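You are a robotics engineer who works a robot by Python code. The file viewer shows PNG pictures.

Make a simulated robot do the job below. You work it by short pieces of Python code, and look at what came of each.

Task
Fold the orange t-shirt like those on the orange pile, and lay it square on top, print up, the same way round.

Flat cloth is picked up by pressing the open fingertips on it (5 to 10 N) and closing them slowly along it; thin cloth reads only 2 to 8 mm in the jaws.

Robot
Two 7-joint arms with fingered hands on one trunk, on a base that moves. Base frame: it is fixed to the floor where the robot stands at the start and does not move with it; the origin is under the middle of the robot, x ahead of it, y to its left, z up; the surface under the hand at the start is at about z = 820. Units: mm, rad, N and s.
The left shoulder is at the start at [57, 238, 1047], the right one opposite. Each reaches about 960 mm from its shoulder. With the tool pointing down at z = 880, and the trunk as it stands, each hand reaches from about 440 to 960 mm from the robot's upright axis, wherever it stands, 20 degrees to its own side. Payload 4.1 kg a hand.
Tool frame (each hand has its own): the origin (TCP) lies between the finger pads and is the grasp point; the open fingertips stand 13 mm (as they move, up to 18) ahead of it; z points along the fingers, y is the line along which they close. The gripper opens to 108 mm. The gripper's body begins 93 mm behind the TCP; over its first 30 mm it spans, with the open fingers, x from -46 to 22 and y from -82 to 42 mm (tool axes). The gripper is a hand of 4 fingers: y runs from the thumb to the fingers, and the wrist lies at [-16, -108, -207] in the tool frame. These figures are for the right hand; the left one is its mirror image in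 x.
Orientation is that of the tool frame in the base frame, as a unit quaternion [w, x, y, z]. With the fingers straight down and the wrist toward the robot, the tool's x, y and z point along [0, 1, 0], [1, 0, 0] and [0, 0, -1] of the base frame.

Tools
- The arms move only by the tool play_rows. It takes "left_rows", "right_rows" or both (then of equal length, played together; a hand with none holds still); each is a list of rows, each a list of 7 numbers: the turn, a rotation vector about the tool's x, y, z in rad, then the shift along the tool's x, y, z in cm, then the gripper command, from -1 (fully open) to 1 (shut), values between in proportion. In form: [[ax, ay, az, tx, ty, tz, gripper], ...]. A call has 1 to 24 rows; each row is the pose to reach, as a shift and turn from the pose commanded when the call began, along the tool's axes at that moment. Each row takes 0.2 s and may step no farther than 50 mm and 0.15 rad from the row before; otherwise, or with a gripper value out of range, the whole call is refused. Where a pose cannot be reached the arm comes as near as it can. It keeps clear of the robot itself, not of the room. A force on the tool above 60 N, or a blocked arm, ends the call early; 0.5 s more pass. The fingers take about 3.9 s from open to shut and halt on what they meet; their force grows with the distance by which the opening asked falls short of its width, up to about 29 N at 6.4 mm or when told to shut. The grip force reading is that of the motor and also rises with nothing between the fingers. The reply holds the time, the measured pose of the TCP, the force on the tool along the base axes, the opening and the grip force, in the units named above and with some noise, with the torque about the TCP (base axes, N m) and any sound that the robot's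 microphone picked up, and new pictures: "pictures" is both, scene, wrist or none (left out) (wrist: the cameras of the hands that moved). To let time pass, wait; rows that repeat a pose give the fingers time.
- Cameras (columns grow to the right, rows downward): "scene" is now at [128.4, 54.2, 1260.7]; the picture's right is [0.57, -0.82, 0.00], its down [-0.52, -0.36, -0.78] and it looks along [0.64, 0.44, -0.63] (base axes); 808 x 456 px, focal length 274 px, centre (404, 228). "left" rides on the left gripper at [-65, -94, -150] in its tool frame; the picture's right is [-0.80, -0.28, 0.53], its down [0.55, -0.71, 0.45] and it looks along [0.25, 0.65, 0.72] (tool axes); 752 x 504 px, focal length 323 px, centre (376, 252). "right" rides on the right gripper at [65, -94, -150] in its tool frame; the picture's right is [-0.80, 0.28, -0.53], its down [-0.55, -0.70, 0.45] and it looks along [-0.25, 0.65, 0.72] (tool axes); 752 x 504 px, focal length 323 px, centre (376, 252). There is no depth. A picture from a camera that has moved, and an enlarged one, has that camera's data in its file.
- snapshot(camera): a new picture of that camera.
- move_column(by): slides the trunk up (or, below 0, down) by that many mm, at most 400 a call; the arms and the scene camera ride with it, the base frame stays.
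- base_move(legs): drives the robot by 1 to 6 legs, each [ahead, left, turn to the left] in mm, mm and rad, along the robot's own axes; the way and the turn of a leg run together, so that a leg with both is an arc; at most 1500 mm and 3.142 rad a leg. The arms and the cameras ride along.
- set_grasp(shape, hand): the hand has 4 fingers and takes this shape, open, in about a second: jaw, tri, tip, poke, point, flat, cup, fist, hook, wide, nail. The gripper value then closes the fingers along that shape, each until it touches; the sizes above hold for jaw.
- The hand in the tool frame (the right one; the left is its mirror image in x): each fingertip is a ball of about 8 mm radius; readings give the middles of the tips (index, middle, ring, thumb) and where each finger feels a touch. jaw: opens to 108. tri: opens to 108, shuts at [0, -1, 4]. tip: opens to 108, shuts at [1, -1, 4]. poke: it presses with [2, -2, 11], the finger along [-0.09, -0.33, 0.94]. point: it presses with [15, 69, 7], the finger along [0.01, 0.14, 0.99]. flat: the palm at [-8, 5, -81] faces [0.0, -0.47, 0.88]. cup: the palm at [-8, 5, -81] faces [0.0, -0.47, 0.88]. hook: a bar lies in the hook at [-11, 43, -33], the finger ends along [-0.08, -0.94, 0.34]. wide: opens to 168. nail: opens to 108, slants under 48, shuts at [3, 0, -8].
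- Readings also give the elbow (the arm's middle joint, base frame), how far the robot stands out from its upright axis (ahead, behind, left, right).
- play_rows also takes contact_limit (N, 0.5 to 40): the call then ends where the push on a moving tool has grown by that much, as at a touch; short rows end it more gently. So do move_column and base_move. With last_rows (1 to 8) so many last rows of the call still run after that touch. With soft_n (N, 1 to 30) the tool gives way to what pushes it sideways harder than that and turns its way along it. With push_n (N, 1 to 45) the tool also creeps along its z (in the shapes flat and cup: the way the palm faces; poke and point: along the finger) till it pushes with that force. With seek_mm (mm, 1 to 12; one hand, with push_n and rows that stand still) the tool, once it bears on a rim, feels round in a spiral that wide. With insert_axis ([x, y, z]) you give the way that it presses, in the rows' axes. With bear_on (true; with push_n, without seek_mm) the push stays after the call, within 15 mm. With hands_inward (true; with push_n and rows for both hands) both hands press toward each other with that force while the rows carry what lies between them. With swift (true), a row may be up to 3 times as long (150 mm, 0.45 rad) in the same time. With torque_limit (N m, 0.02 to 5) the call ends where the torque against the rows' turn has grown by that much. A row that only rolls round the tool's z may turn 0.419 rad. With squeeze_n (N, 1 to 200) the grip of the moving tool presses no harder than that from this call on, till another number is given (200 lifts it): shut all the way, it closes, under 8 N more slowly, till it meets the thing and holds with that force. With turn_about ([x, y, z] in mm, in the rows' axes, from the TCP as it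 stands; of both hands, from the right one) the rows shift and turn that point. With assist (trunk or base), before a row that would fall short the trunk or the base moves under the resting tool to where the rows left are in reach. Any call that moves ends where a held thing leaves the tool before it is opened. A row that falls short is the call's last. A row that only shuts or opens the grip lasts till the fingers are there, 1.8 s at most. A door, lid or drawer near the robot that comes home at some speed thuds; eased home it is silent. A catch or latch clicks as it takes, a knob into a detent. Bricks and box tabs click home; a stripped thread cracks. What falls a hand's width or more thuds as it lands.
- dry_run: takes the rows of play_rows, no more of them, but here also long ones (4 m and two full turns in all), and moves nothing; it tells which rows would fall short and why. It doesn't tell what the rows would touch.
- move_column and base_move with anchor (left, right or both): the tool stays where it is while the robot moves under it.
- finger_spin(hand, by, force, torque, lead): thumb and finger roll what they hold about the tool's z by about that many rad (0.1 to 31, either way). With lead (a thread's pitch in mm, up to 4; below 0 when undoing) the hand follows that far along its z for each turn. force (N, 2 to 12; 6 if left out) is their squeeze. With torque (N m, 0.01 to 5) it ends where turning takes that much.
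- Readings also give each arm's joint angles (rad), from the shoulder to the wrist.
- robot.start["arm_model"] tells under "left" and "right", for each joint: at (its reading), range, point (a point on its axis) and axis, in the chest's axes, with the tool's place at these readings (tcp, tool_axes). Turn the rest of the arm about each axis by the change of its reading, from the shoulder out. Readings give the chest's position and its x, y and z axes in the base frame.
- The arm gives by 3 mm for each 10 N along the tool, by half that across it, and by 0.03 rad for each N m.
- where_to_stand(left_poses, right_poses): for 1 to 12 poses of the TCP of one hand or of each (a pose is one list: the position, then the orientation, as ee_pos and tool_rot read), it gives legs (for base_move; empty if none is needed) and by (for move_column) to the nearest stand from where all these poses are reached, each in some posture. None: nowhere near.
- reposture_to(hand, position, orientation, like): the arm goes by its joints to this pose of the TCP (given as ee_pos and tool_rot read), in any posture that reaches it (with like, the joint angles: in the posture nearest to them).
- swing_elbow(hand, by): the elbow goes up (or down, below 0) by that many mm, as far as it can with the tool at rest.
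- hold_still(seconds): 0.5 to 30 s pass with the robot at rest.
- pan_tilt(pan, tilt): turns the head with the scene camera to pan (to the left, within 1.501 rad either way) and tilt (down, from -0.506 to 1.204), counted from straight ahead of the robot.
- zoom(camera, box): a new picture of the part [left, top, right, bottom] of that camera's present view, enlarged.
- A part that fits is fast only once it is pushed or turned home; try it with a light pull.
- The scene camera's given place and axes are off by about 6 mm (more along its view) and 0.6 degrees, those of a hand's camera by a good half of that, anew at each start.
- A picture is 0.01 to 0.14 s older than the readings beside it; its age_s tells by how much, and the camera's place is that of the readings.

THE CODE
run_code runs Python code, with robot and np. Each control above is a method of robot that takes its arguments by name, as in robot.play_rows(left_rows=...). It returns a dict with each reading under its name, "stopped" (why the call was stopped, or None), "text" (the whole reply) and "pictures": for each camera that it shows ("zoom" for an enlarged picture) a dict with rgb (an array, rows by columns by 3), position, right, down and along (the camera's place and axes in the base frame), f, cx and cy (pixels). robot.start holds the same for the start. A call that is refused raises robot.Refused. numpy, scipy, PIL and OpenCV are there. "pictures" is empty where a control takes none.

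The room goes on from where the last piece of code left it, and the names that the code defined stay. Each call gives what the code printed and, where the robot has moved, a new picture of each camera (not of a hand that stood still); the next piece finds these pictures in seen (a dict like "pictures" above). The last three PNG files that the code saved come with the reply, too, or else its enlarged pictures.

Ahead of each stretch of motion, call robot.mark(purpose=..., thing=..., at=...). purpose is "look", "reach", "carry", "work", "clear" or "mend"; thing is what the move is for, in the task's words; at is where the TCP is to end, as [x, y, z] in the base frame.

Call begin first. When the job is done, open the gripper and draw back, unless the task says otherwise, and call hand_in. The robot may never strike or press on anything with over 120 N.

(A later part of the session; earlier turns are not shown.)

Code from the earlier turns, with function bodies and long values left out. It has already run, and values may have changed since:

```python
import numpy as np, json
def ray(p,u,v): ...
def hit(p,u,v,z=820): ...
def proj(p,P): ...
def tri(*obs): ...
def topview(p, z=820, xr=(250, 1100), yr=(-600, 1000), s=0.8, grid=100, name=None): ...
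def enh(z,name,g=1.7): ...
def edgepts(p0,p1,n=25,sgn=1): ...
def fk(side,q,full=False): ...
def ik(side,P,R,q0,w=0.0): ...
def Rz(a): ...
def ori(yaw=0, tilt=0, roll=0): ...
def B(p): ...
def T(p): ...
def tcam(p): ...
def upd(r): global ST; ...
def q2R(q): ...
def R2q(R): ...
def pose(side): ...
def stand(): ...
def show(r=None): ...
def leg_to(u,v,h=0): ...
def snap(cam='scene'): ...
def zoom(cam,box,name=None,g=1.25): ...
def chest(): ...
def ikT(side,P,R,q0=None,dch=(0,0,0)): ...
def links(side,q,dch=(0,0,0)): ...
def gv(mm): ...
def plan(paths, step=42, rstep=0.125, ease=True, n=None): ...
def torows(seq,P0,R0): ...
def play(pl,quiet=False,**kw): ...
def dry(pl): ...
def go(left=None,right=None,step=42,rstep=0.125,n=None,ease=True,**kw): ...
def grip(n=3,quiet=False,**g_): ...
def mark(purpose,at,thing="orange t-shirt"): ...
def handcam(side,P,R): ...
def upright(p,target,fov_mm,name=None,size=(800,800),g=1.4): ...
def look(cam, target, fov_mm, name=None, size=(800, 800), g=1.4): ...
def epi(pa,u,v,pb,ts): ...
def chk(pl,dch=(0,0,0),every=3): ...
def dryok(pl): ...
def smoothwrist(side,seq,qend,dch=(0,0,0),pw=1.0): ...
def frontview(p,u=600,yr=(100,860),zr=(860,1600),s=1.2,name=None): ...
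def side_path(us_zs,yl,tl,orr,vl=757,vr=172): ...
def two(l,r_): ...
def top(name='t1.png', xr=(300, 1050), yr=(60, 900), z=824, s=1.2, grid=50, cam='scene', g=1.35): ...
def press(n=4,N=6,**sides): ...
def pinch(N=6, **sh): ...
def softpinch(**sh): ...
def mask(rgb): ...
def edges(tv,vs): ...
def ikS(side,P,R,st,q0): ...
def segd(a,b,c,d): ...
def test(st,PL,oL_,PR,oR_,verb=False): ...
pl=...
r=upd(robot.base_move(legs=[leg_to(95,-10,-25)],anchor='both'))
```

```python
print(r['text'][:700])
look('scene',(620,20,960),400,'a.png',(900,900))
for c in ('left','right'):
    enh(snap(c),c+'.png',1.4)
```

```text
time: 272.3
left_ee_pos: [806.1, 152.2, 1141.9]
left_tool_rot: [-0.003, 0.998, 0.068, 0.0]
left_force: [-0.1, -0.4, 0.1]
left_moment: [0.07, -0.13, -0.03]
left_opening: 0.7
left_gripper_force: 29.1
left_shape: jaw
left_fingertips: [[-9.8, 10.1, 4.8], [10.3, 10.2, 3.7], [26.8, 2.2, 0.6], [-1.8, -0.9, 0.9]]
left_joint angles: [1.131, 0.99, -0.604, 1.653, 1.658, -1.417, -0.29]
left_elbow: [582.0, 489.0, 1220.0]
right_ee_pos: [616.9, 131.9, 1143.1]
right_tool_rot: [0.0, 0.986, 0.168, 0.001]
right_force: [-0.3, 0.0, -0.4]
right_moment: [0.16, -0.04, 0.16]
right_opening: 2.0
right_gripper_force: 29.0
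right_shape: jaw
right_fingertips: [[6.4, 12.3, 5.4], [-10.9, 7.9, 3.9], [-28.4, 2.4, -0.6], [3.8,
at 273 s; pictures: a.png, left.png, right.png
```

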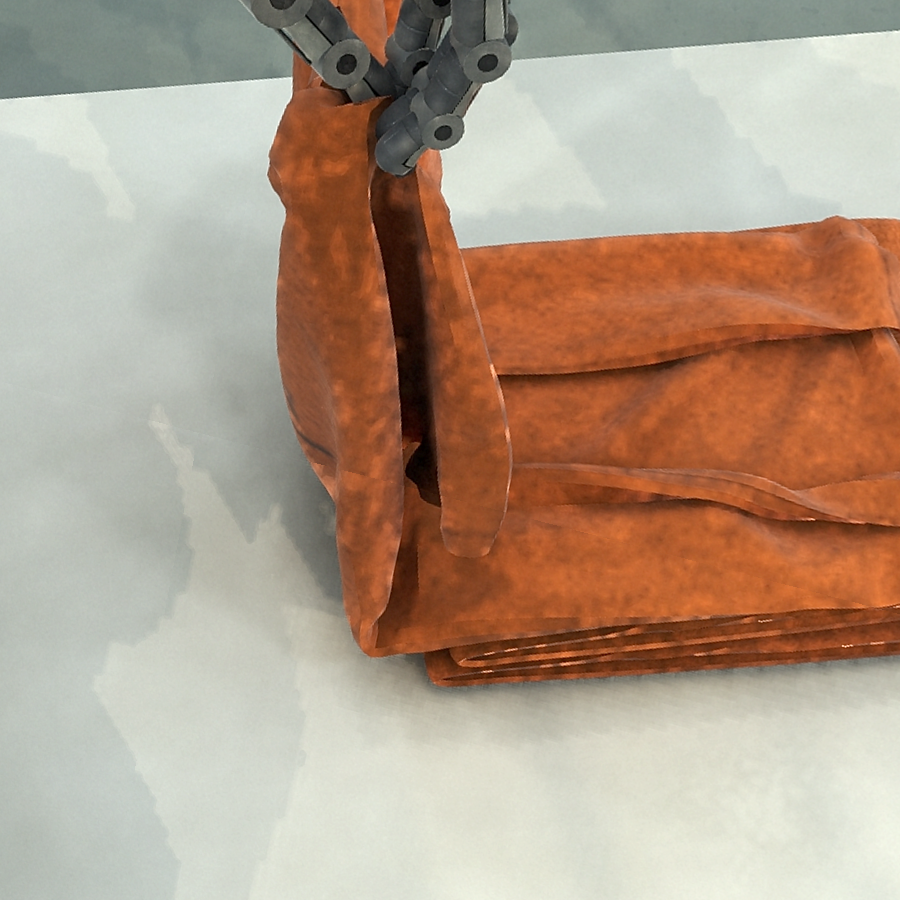

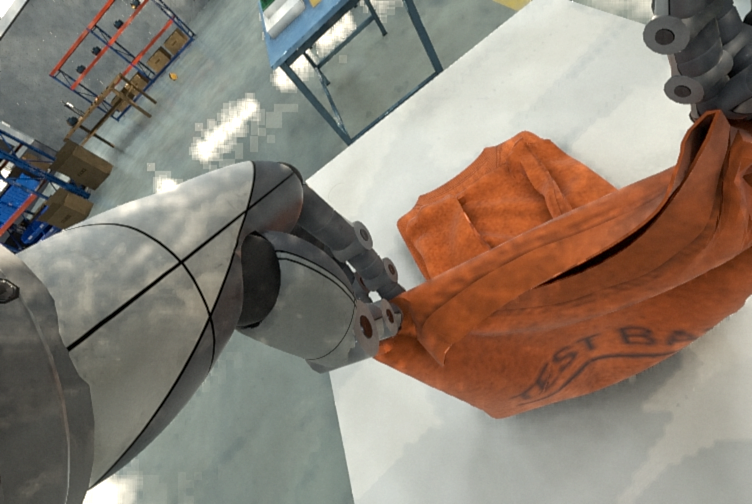

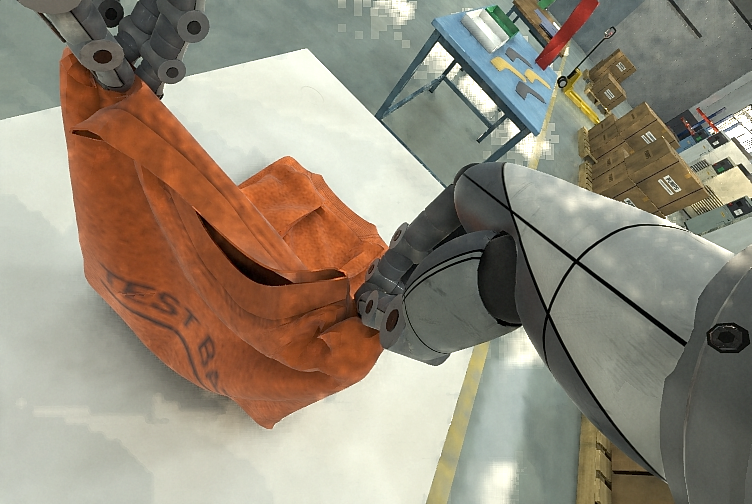

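```python
print(r['text'][700:])
for endv in (-140,-180,-220,-265):
    L=[((817,-55,1108),ori(-90,-4),1),((815,-140,1035),ori(-90,-10),1),((813,-220,958),ori(-90,-16),1),((812,-263,900),ori(-90,-20),1)]
    Rr=[((627,-55,1108),ori(-79,-4),1),((625,-142,1035),ori(-80,-10),1),((624,-223,958),ori(-80,-16),1),((623,-268,900),ori(-80,-20),1)]
    k={-140:2,-180:2,-220:3,-265:4}[endv]
    print(endv,dryok(plan({'left':L[:k],'right':Rr[:k]},step=30)))
```

```text
5.0, -3.0]]
right_joint angles: [2.044, 0.155, -1.485, 1.234, -1.555, 1.888, -0.82]
right_elbow: [447.0, -79.0, 1413.0]
trunk travel left (down, up): [-749.0, 191.0]
robot x, y, heading: [74.1, 140.7, -0.306]
stands out: [750.0, 290.0, 570.0, 310.0]
chest position: [80.9, 140.2, 1242.5]
chest axes: [[0.9534, -0.3015, -0.0046], [0.3015, 0.9535, -0.0022], [0.0051, 0.0008, 1.0]]
head pan, tilt: [-0.002, 0.752]
cut short: leg 1
-140 ('OK', 9)
-180 ('OK', 9)
-220 ('left hand would fall short: row 13 (row 13: the arm is stretched; short by 5.0 mm and 0.0 rad; no clear posture reaches the last pose from here; it do', 13)
-265 ('left hand would fall short: row 12, 13, 14, 15 (row 12: the arm is stretched; short by 10.0 mm and 0.017 rad; no clear posture reaches the last pose f', 15)
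at 273 s; pictures: scene
```

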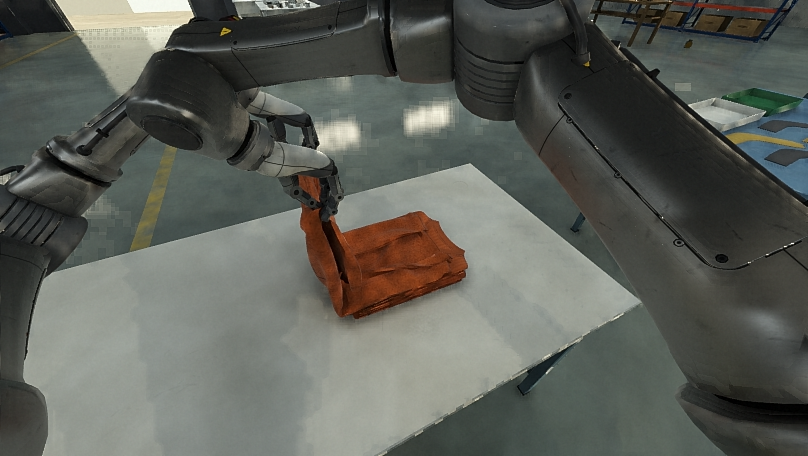

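```python
L=[((818,-5,1127),ori(-90,-2),1),((816,-62,1094),ori(-90,-5),1),((815,-140,1032),ori(-90,-10),1)]
Rr=[((628,-4,1127),ori(-79,-2),1),((627,-62,1094),ori(-79,-5),1),((625,-142,1032),ori(-80,-10),1)]
pl=plan({'left':L,'right':Rr},step=26)
ok=dryok(pl);print(ok)
if ok[0]=='OK':
    r=play(pl,quiet=True)
    if not r['stopped']:
        r=upd(robot.base_move(legs=[leg_to(95,-10,-25)],anchor='both'))
    print(r['stopped'],r['text'].split('\n')[-1]); show(r)
look('scene',(713,-120,920),620,'a.png',(1000,750))
for c in ('left','right'):
    enh(snap(c),c+'.png',1.4)
```

```text
('OK', 10)
None head pan, tilt: [-0.002, 0.752]
t 280.2 stand [ 96.9 -12.4 -25.1] chest z 1243.1
left [ 816. -142. 1032.] z [-0.01  0.17 -0.99] y [ 0.   -0.99 -0.17] F [-0.7 -0.2  0.6] open 0.0 gf 28.9 elb [ 649.  216. 1182.] q [ 1.11  0.83 -0.79  1.58  1.47 -1.39 -0.26]
right [ 625. -143. 1032.] z [-0.03  0.17 -0.99] y [ 0.17 -0.97 -0.17] F [ 0.7  0.4 -0.9] open 2.0 gf 28.7 elb [ 441. -349. 1369.] q [ 1.88  0.28 -1.64  1.4  -1.53  1.6  -0.73]
at 280 s; pictures: scene, right, left, a.png, left.png, right.png
```

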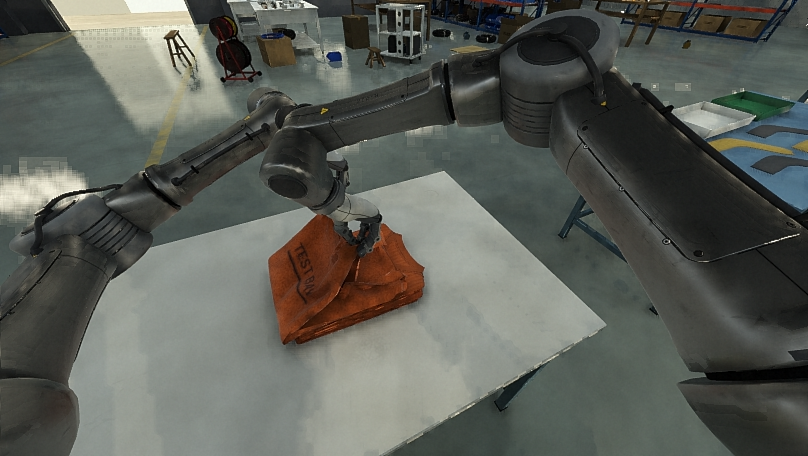

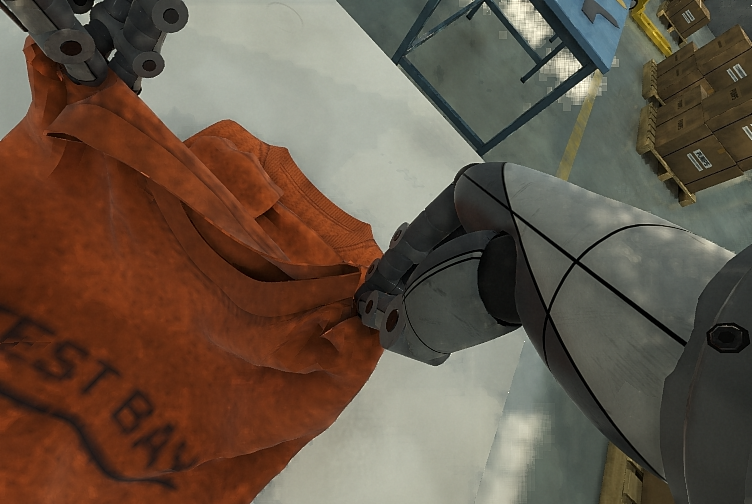

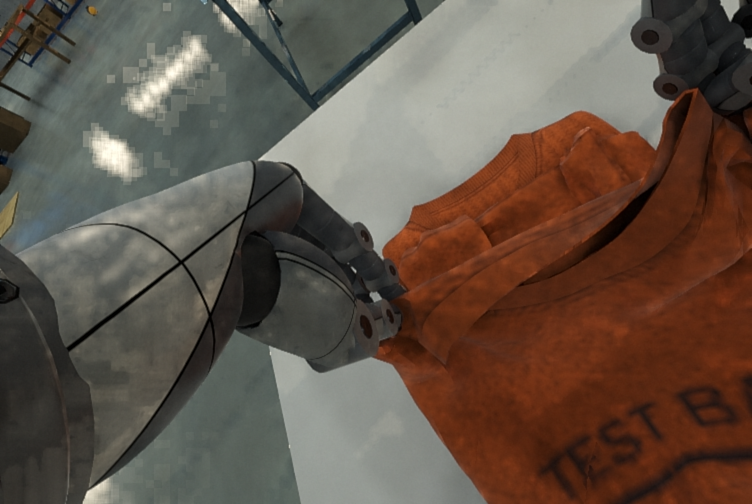

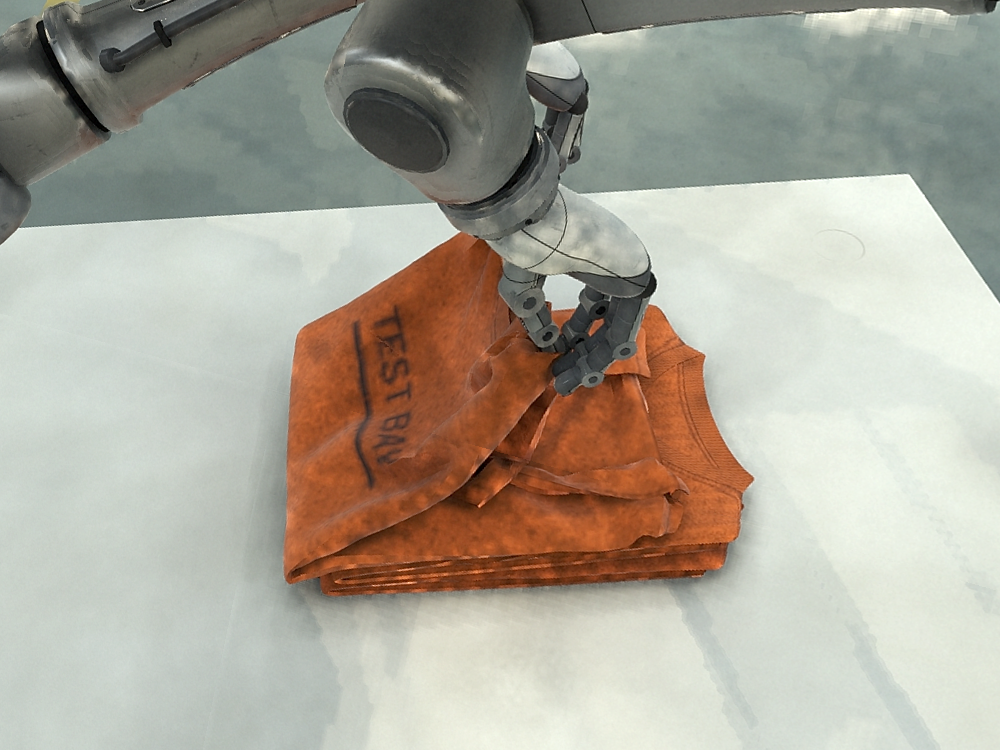

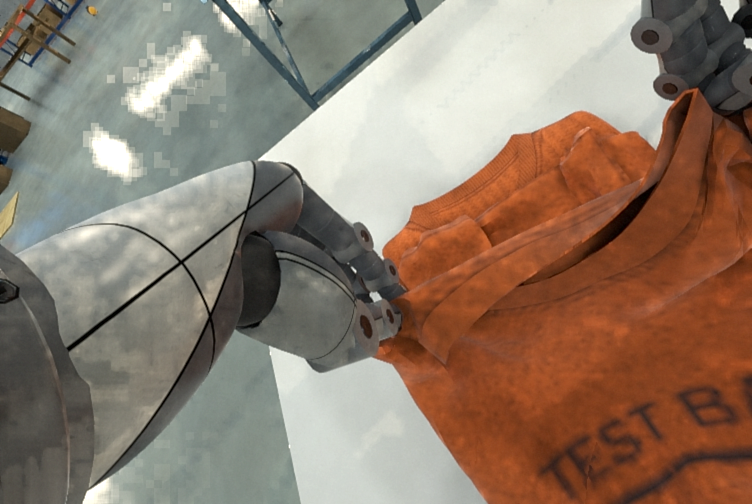

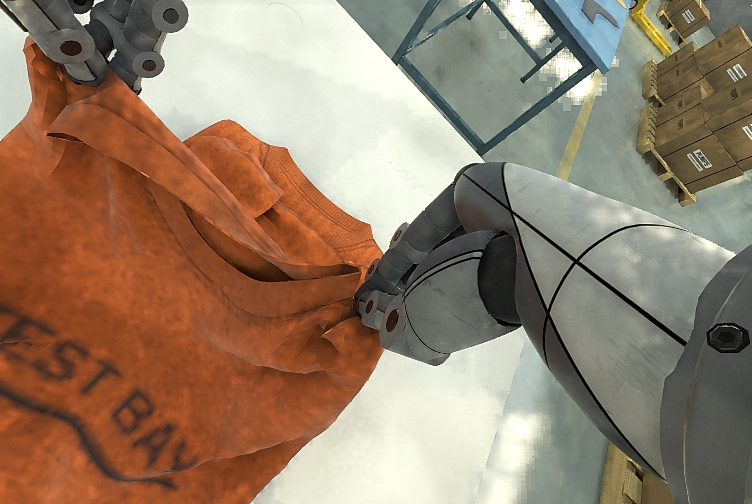

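```python
tv=top('t1.png',(500,950),(-400,150),z=862,s=1.8)
L=[((814,-200,978),ori(-90,-15),1),((812,-240,925),ori(-90,-20),1)]
Rr=[((623,-203,978),ori(-80,-15),1),((621,-244,925),ori(-80,-20),1)]
pl=plan({'left':L,'right':Rr},step=22);print(dryok(pl))
```

```text
('OK', 8)
at 280 s; pictures: scene, t1.png
```

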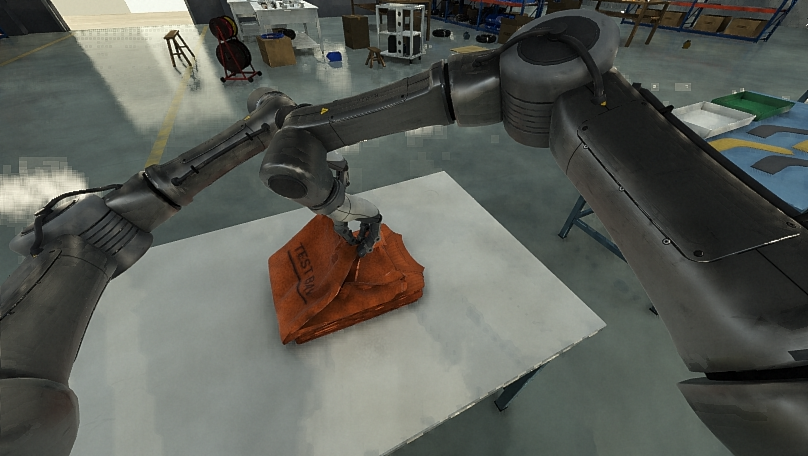

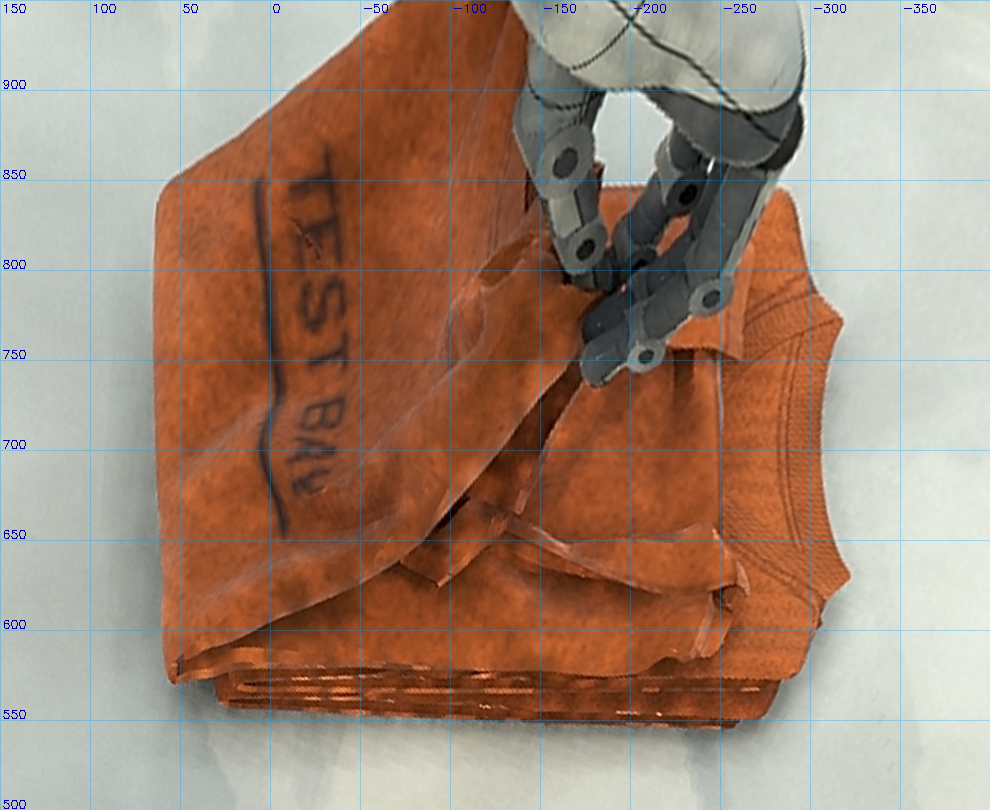

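```python
r=play(pl)
tv=top('t1.png',(500,950),(-400,150),z=865,s=1.8)
look('scene',(713,-120,880),560,'a.png',(1000,750))
```

```text
t 282.4 stand [ 96.9 -12.4 -25.1] chest z 1243.1
left [ 812. -240.  925.] z [-0.    0.34 -0.94] y [ 0.   -0.94 -0.34] F [-1.5  1.7  1.1] open 0.0 gf 28.9 elb [ 637.   81. 1153.] q [ 1.2   0.48 -0.98  1.18  1.31 -1.36 -0.3 ]
right [ 621. -245.  924.] z [-0.06  0.34 -0.94] y [ 0.16 -0.92 -0.34] F [-0.9  2.2  0.4] open 1.9 gf 29.4 elb [ 410. -455. 1297.] q [ 1.63  0.5  -1.7   1.48 -1.65  1.36 -0.86]
at 283 s; pictures: scene, right, left, t1.png, a.png
```

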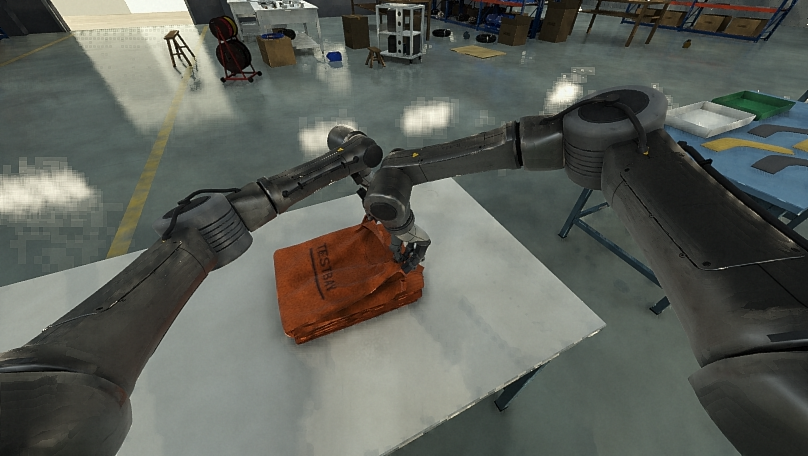

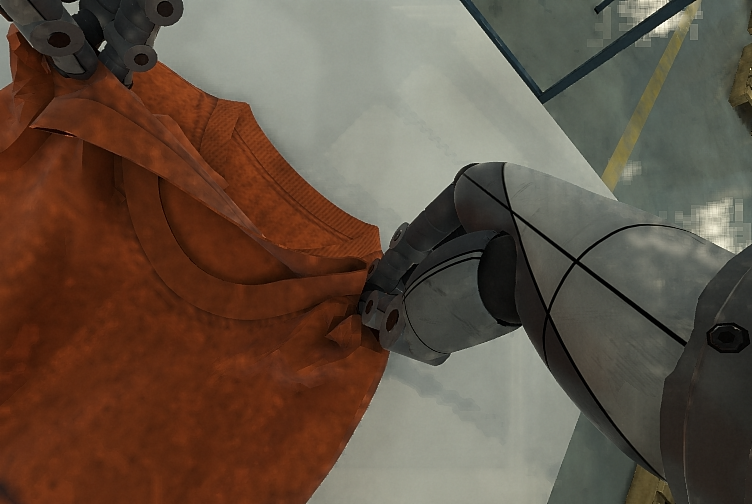

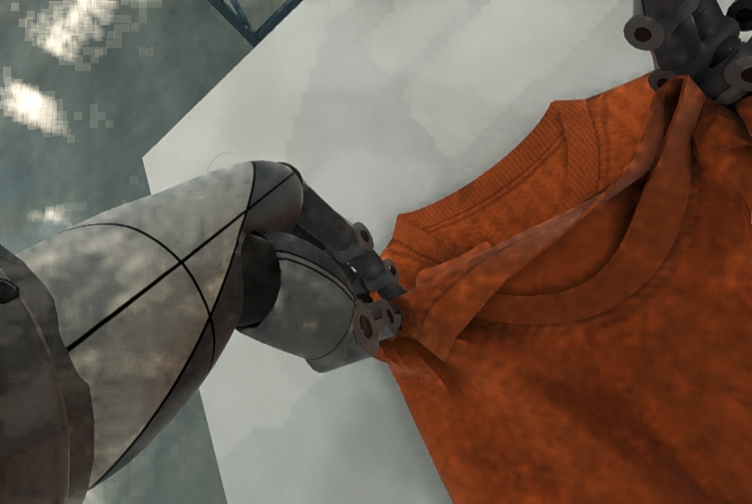

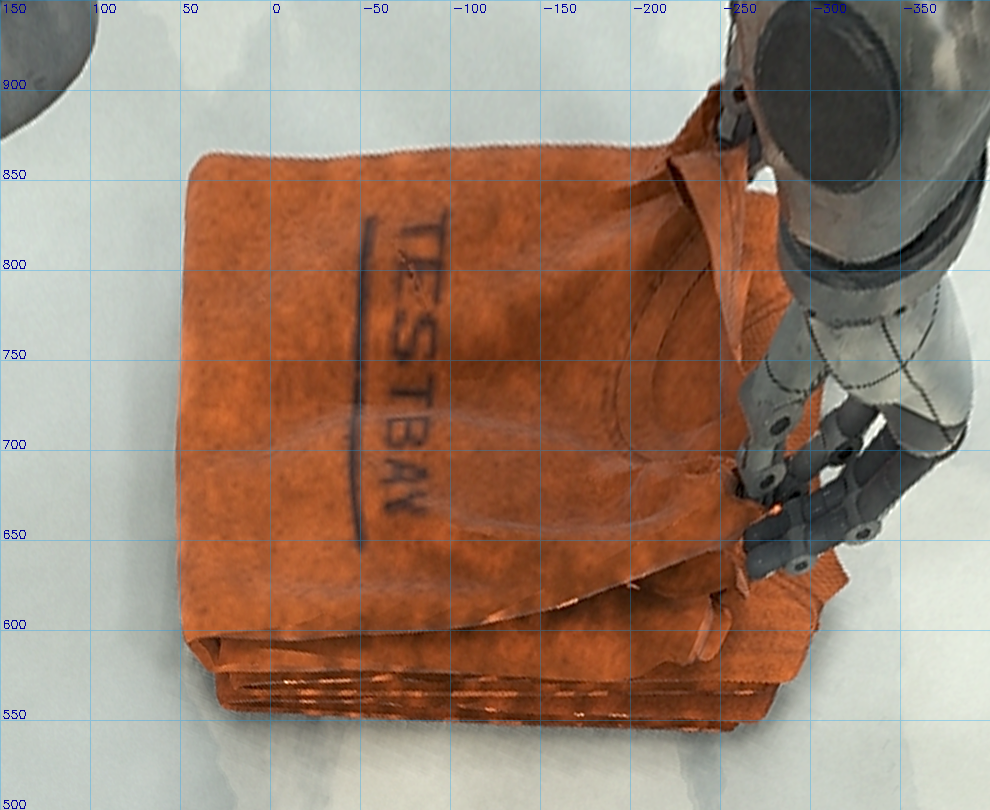

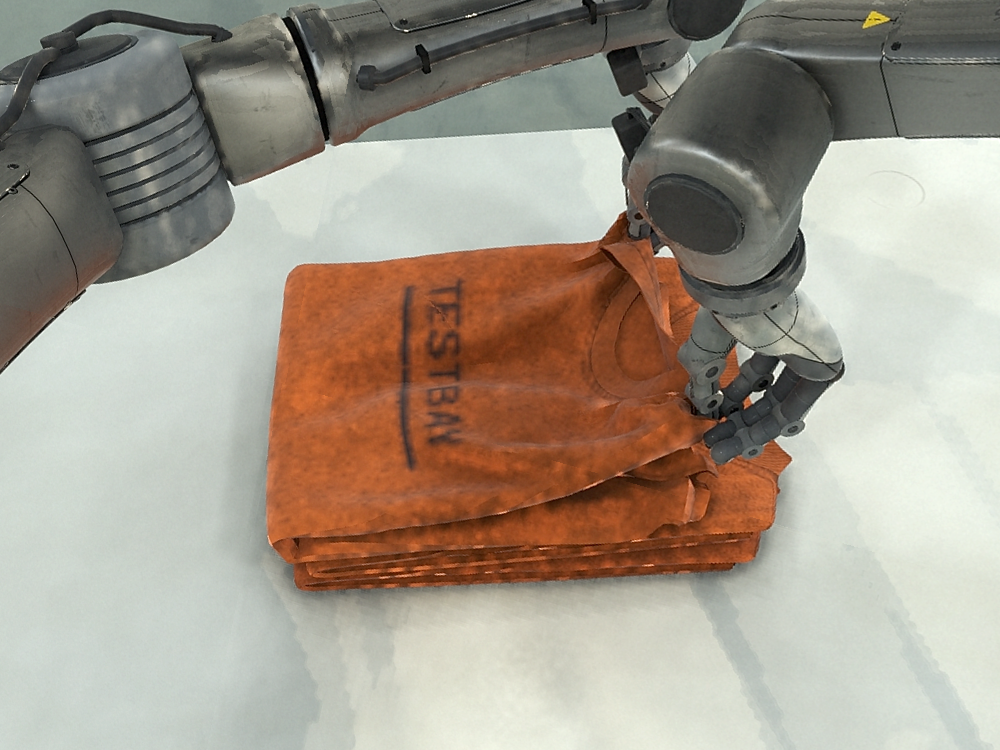

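```python
L=[((812,-277,899),ori(-90,-18),1)]
Rr=[((619,-283,899),ori(-80,-18),1)]
pl=plan({'left':L,'right':Rr},step=14);ok=dryok(pl);print(ok)
if ok[0]=='OK': r=play(pl)
tv=top('t1.png',(500,950),(-400,150),z=870,s=1.8)
look('scene',(713,-140,880),560,'a.png',(1000,750))
```

```text
('OK', 5)
t 284.1 stand [ 96.9 -12.4 -25.1] chest z 1243.1
left [ 812. -277.  899.] z [ 0.    0.31 -0.95] y [-0.   -0.95 -0.31] F [ 0.6  3.6 -0.5] open 0.0 gf 29.1 elb [ 624.   45. 1144.] q [ 1.21  0.38 -1.    1.03  1.29 -1.28 -0.35]
right [ 619. -283.  899.] z [-0.05  0.3  -0.95] y [ 0.17 -0.94 -0.31] F [ 0.3  2.5 -0.2] open 1.9 gf 29.0 elb [ 401. -470. 1287.] q [ 1.6   0.53 -1.74  1.48 -1.71  1.32 -0.88]
at 284 s; pictures: scene, right, left, t1.png, a.png
```

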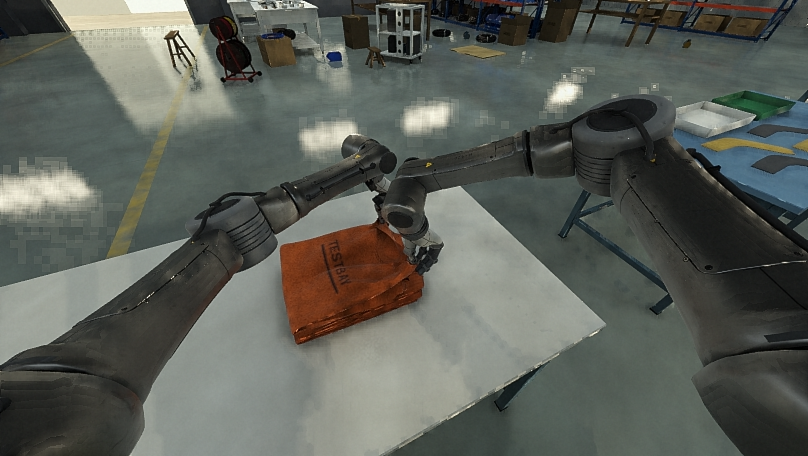

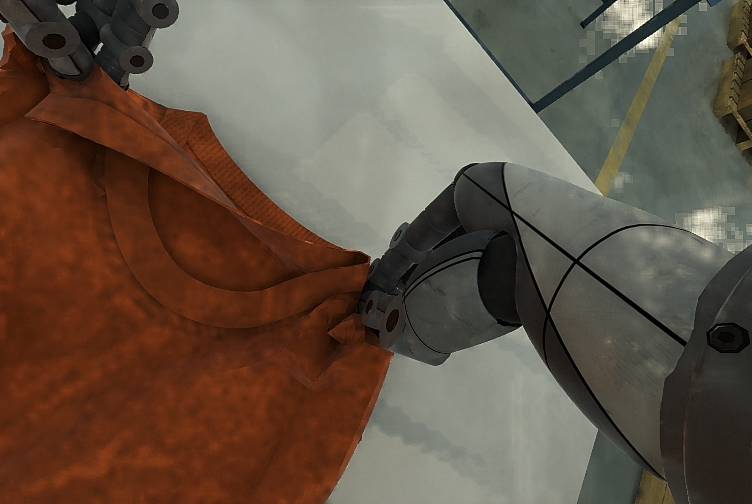

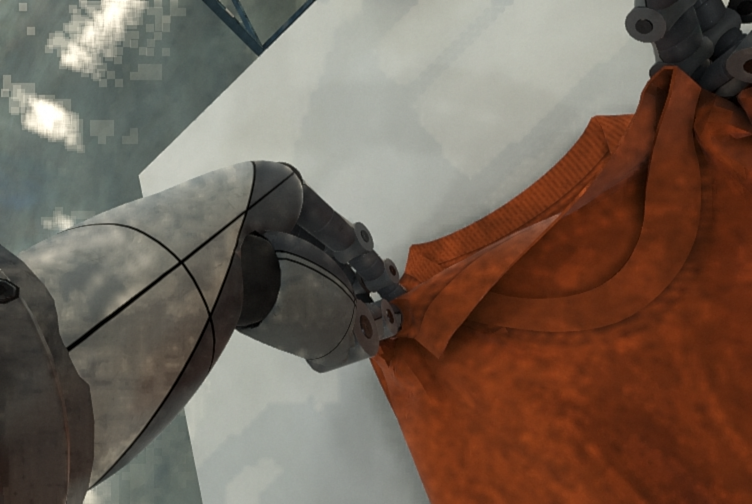

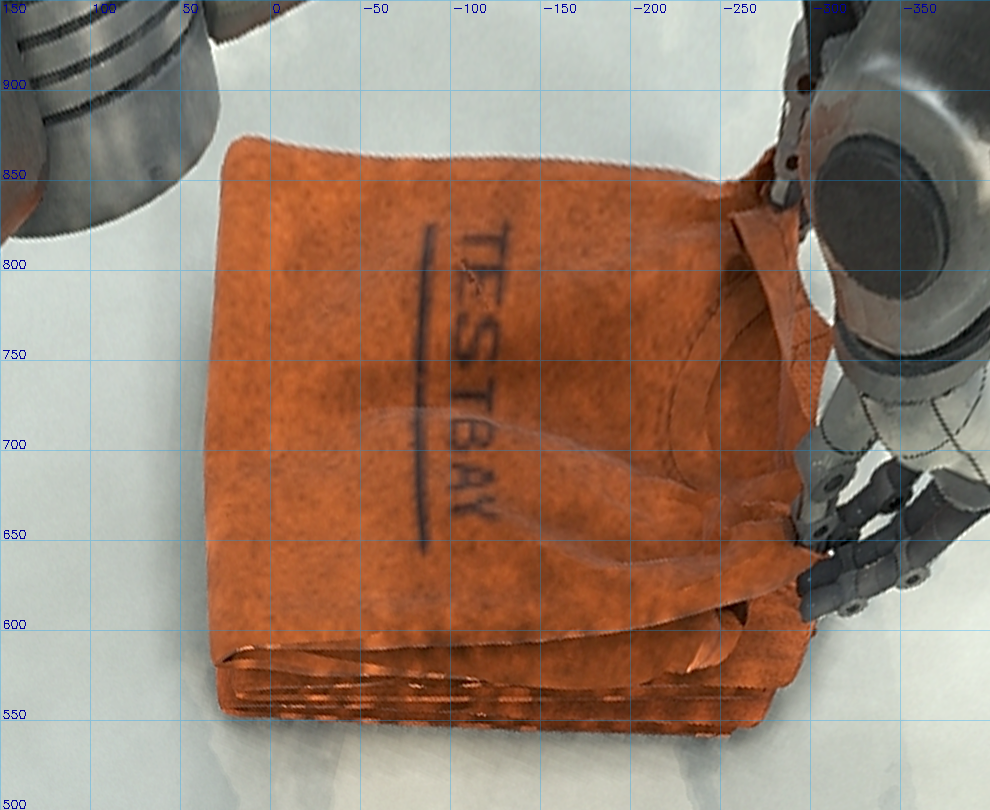

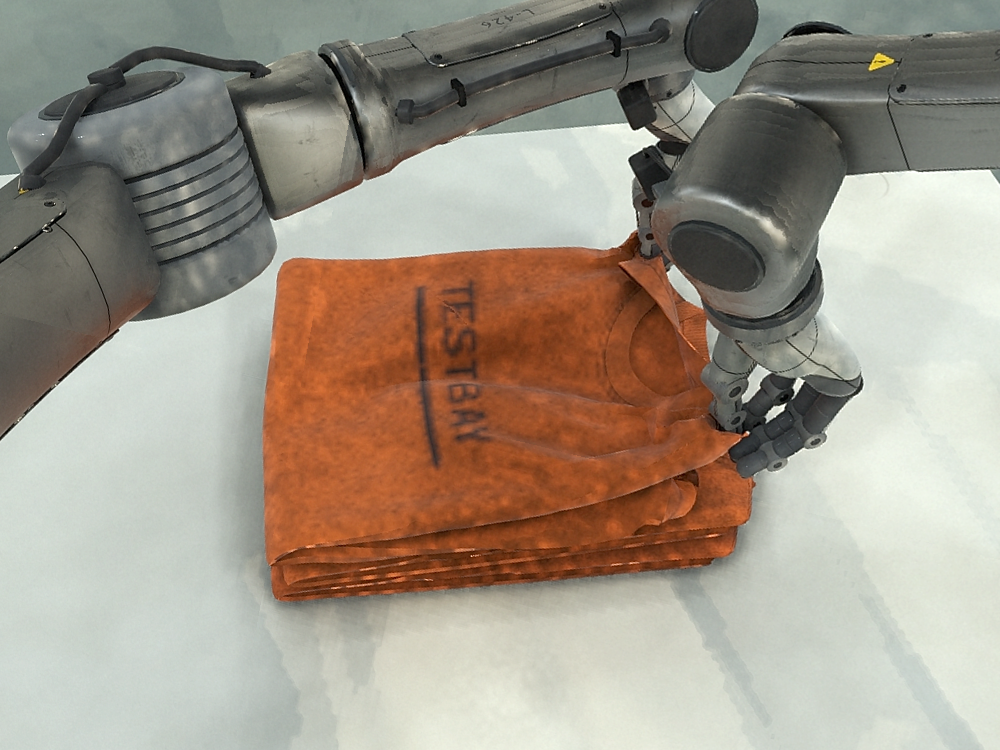

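```python
mark('clear',(617,-310,975))
g1=gv(34);g2=gv(50)
rowsL=[(np.array([812,-277-13*k/6,899+1*k/6]),ori(-90,-18),1+(g1-1)*k/6) for k in range(1,7)]
rowsR=[(np.array([619+2*k/6,-283-13*k/6,899+1*k/6]),ori(-80,-18),1+(g1-1)*k/6) for k in range(1,7)]
for k,(dv,z) in enumerate([(-2,904),(-6,918),(-11,940),(-15,960),(-17,972)]):
    rowsL.append((np.array([812,-290+dv,z]),ori(-90,-18+2*k),g1+(g2-g1)*(k+1)/5))
    rowsR.append((np.array([621,-296+dv,z]),ori(-80,-18+2*k),g1+(g2-g1)*(k+1)/5))
pl={'left':rowsL,'right':rowsR};ok=dryok(pl);print(ok)
if ok[0]=='OK': r=play(pl)
tv=top('t1.png',(500,950),(-400,150),z=875,s=1.8)
look('scene',(713,-140,880),560,'a.png',(1000,750))
```

```text
('OK', 11)
t 287.0 stand [ 96.9 -12.4 -25.1] chest z 1243.1
left [ 813. -307.  972.] z [ 0.    0.17 -0.99] y [-0.   -0.99 -0.17] F [-0.9 -0.7 -1. ] open 47.8 gf 0.0 elb [ 635.   54. 1171.] q [ 1.26  0.43 -0.92  1.12  1.35 -1.26 -0.32]
right [ 621. -313.  972.] z [-0.03  0.17 -0.98] y [ 0.17 -0.97 -0.18] F [-0.3  1.8 -1.4] open 45.1 gf 0.0 elb [ 392. -471. 1343.] q [ 1.73  0.59 -1.74  1.54 -1.7   1.45 -0.88]
at 287 s; pictures: scene, right, left, t1.png, a.png
```

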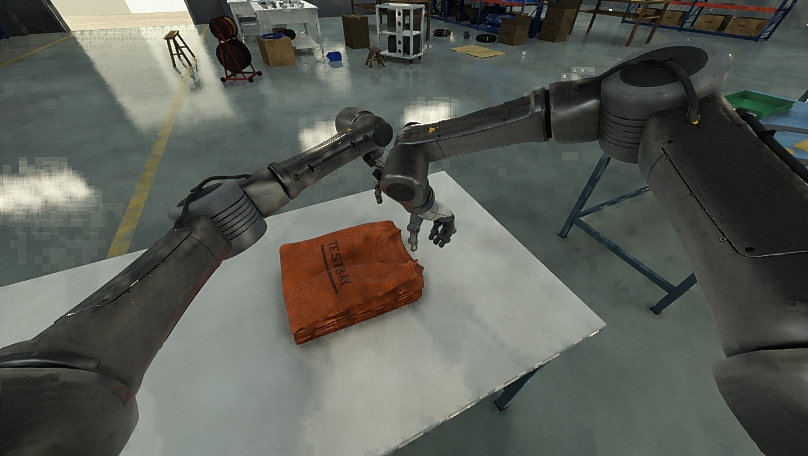

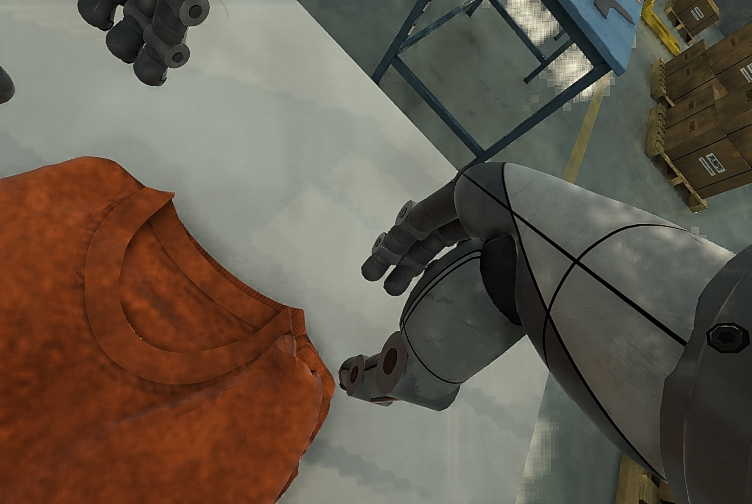

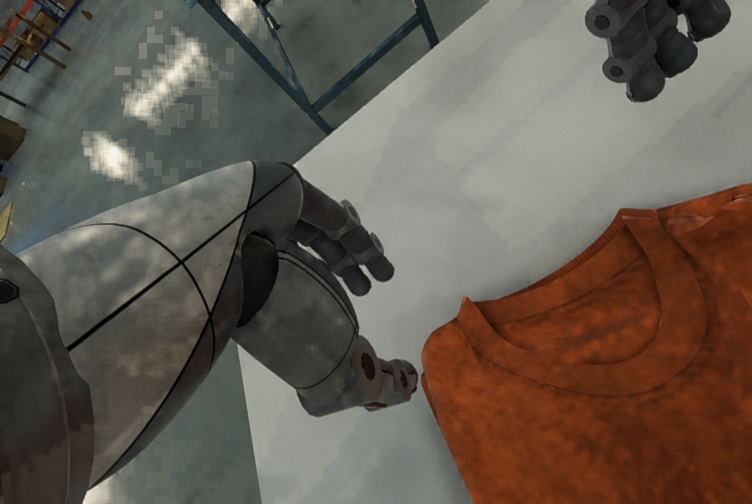

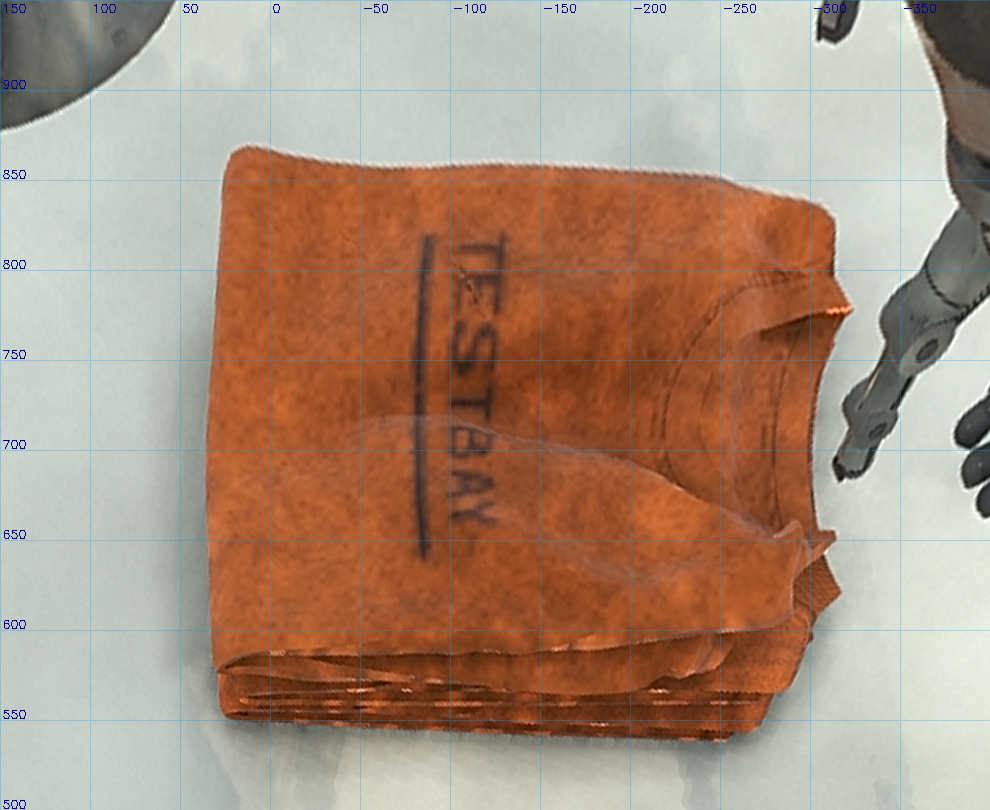

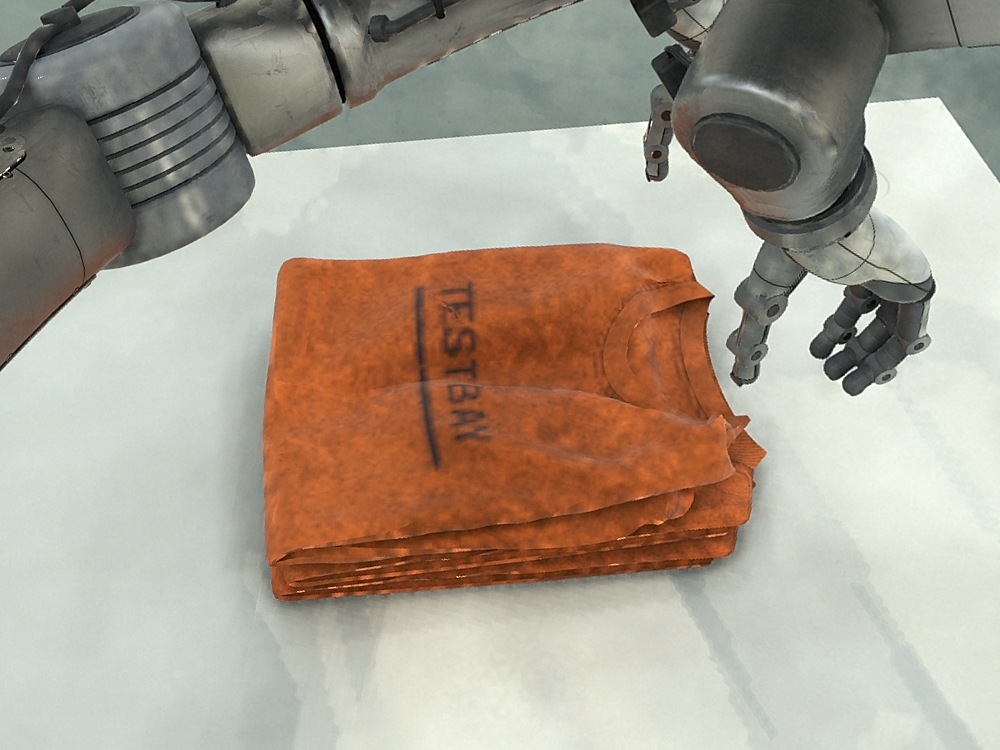

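```python
qs=look('scene',(630,-250,880),240,'a.png',(900,750))
qr=look('right',(640,-250,885),260,'b.png',(900,750))
ql=look('left',(660,-270,885),280,'c.png',(900,750))
for q in (qs,qr,ql): print(q['position'].round())
```

```text
[ 227.  -74. 1454.]
[ 675. -238. 1138.]
[ 747. -240. 1136.]
at 287 s; pictures: a.png, b.png, c.png
```

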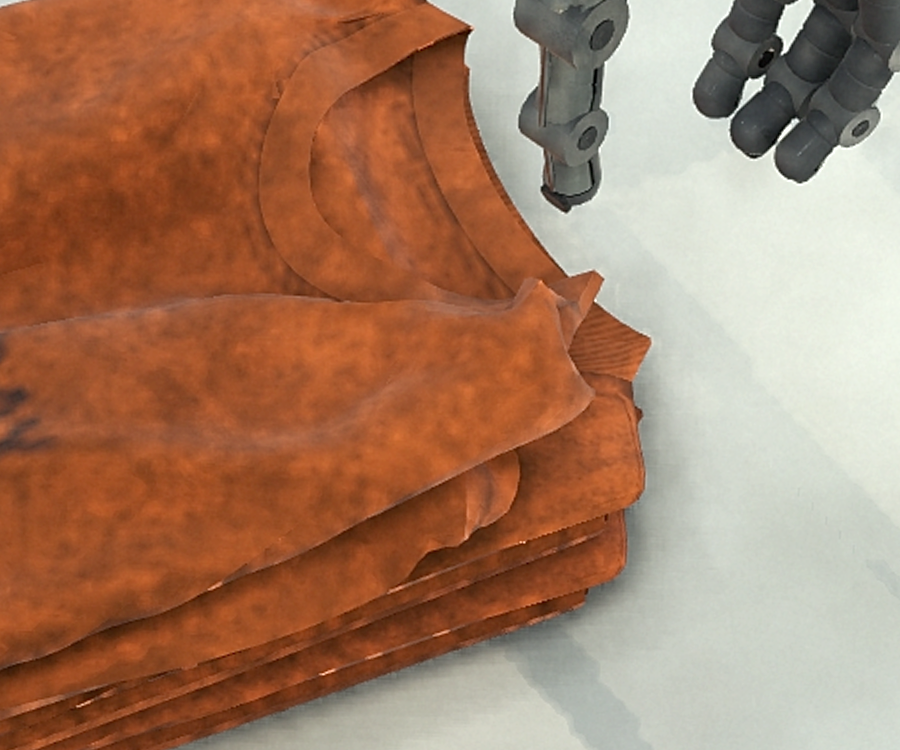

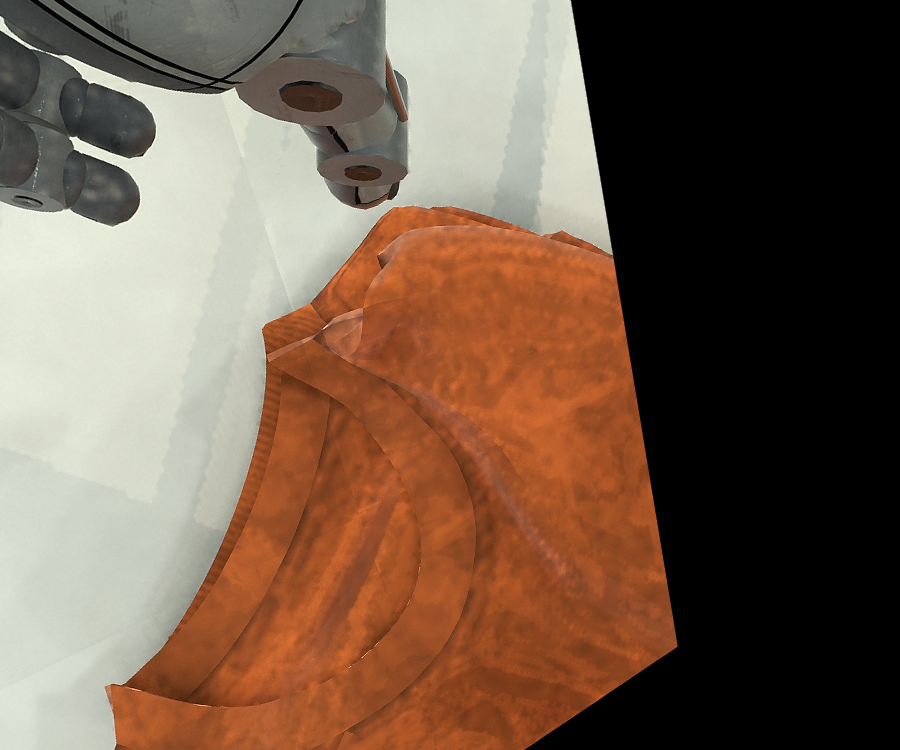

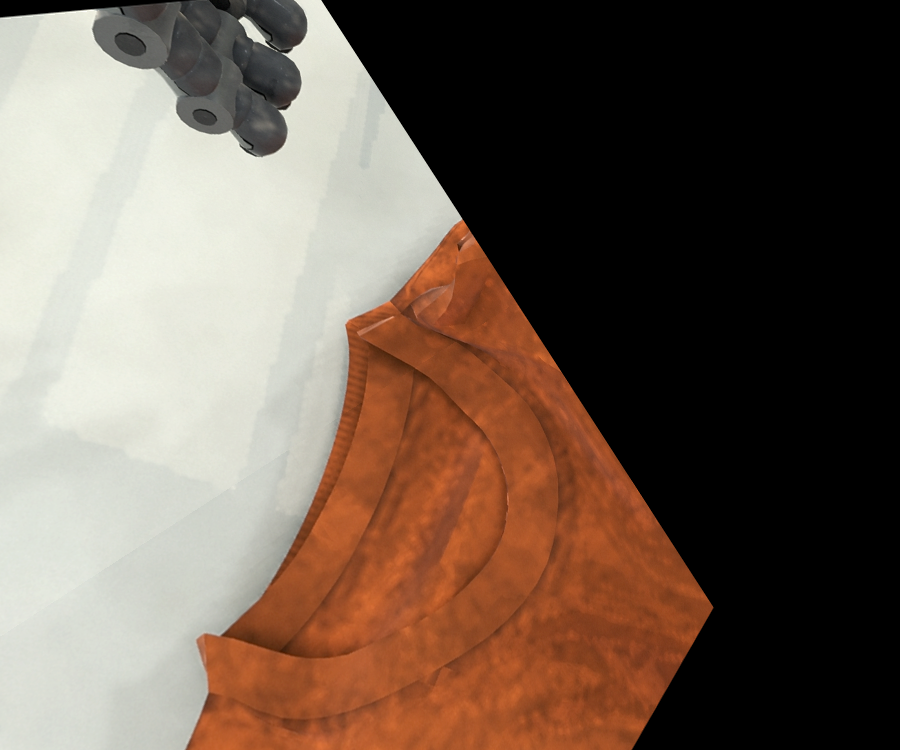

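```python
for n,a,b in [('near collar tip',(600,272),(268,357)),('pile collar tip',(650,340),(264,327)),('near shoulder',(592,398),(398,237)),('pucker',(530,280),(345,350)),('far collar tip',(470,30),(107,687)),('pile shoulder',(640,497),(392,208)),('neck front',(311,170),(421,560))]:
    print(n,tri((qs,*a),(qr,*b)))
def wide(cam,z,name,xr=(520,900),yr=(-380,100)):
    p=snap(cam); return topview(p,z,xr,yr,2.0,50,name)
wide('right',880,'b.png');wide('left',880,'c.png')
look('scene',(575,-130,860),380,'a.png',(1200,600));
```

```text
near collar tip (array([ 654.3, -315.4,  873.4]), array([0.2, 0.2]))
pile collar tip (array([ 641.2, -329.8,  844.6]), array([0.1, 0.1]))
near shoulder (array([ 599.5, -284.6,  886.1]), array([0.7, 0.7]))
pucker (array([ 645.1, -285.2,  894. ]), array([0.4, 0.4]))
far collar tip (array([ 780.2, -324.7,  870.8]), array([1., 1.]))
pile shoulder (array([ 579.3, -295.6,  852.7]), array([0.9, 0.9]))
neck front (array([ 700.3, -235.1,  913.1]), array([3.2, 3.2]))
at 287 s; pictures: b.png, c.png, a.png
```

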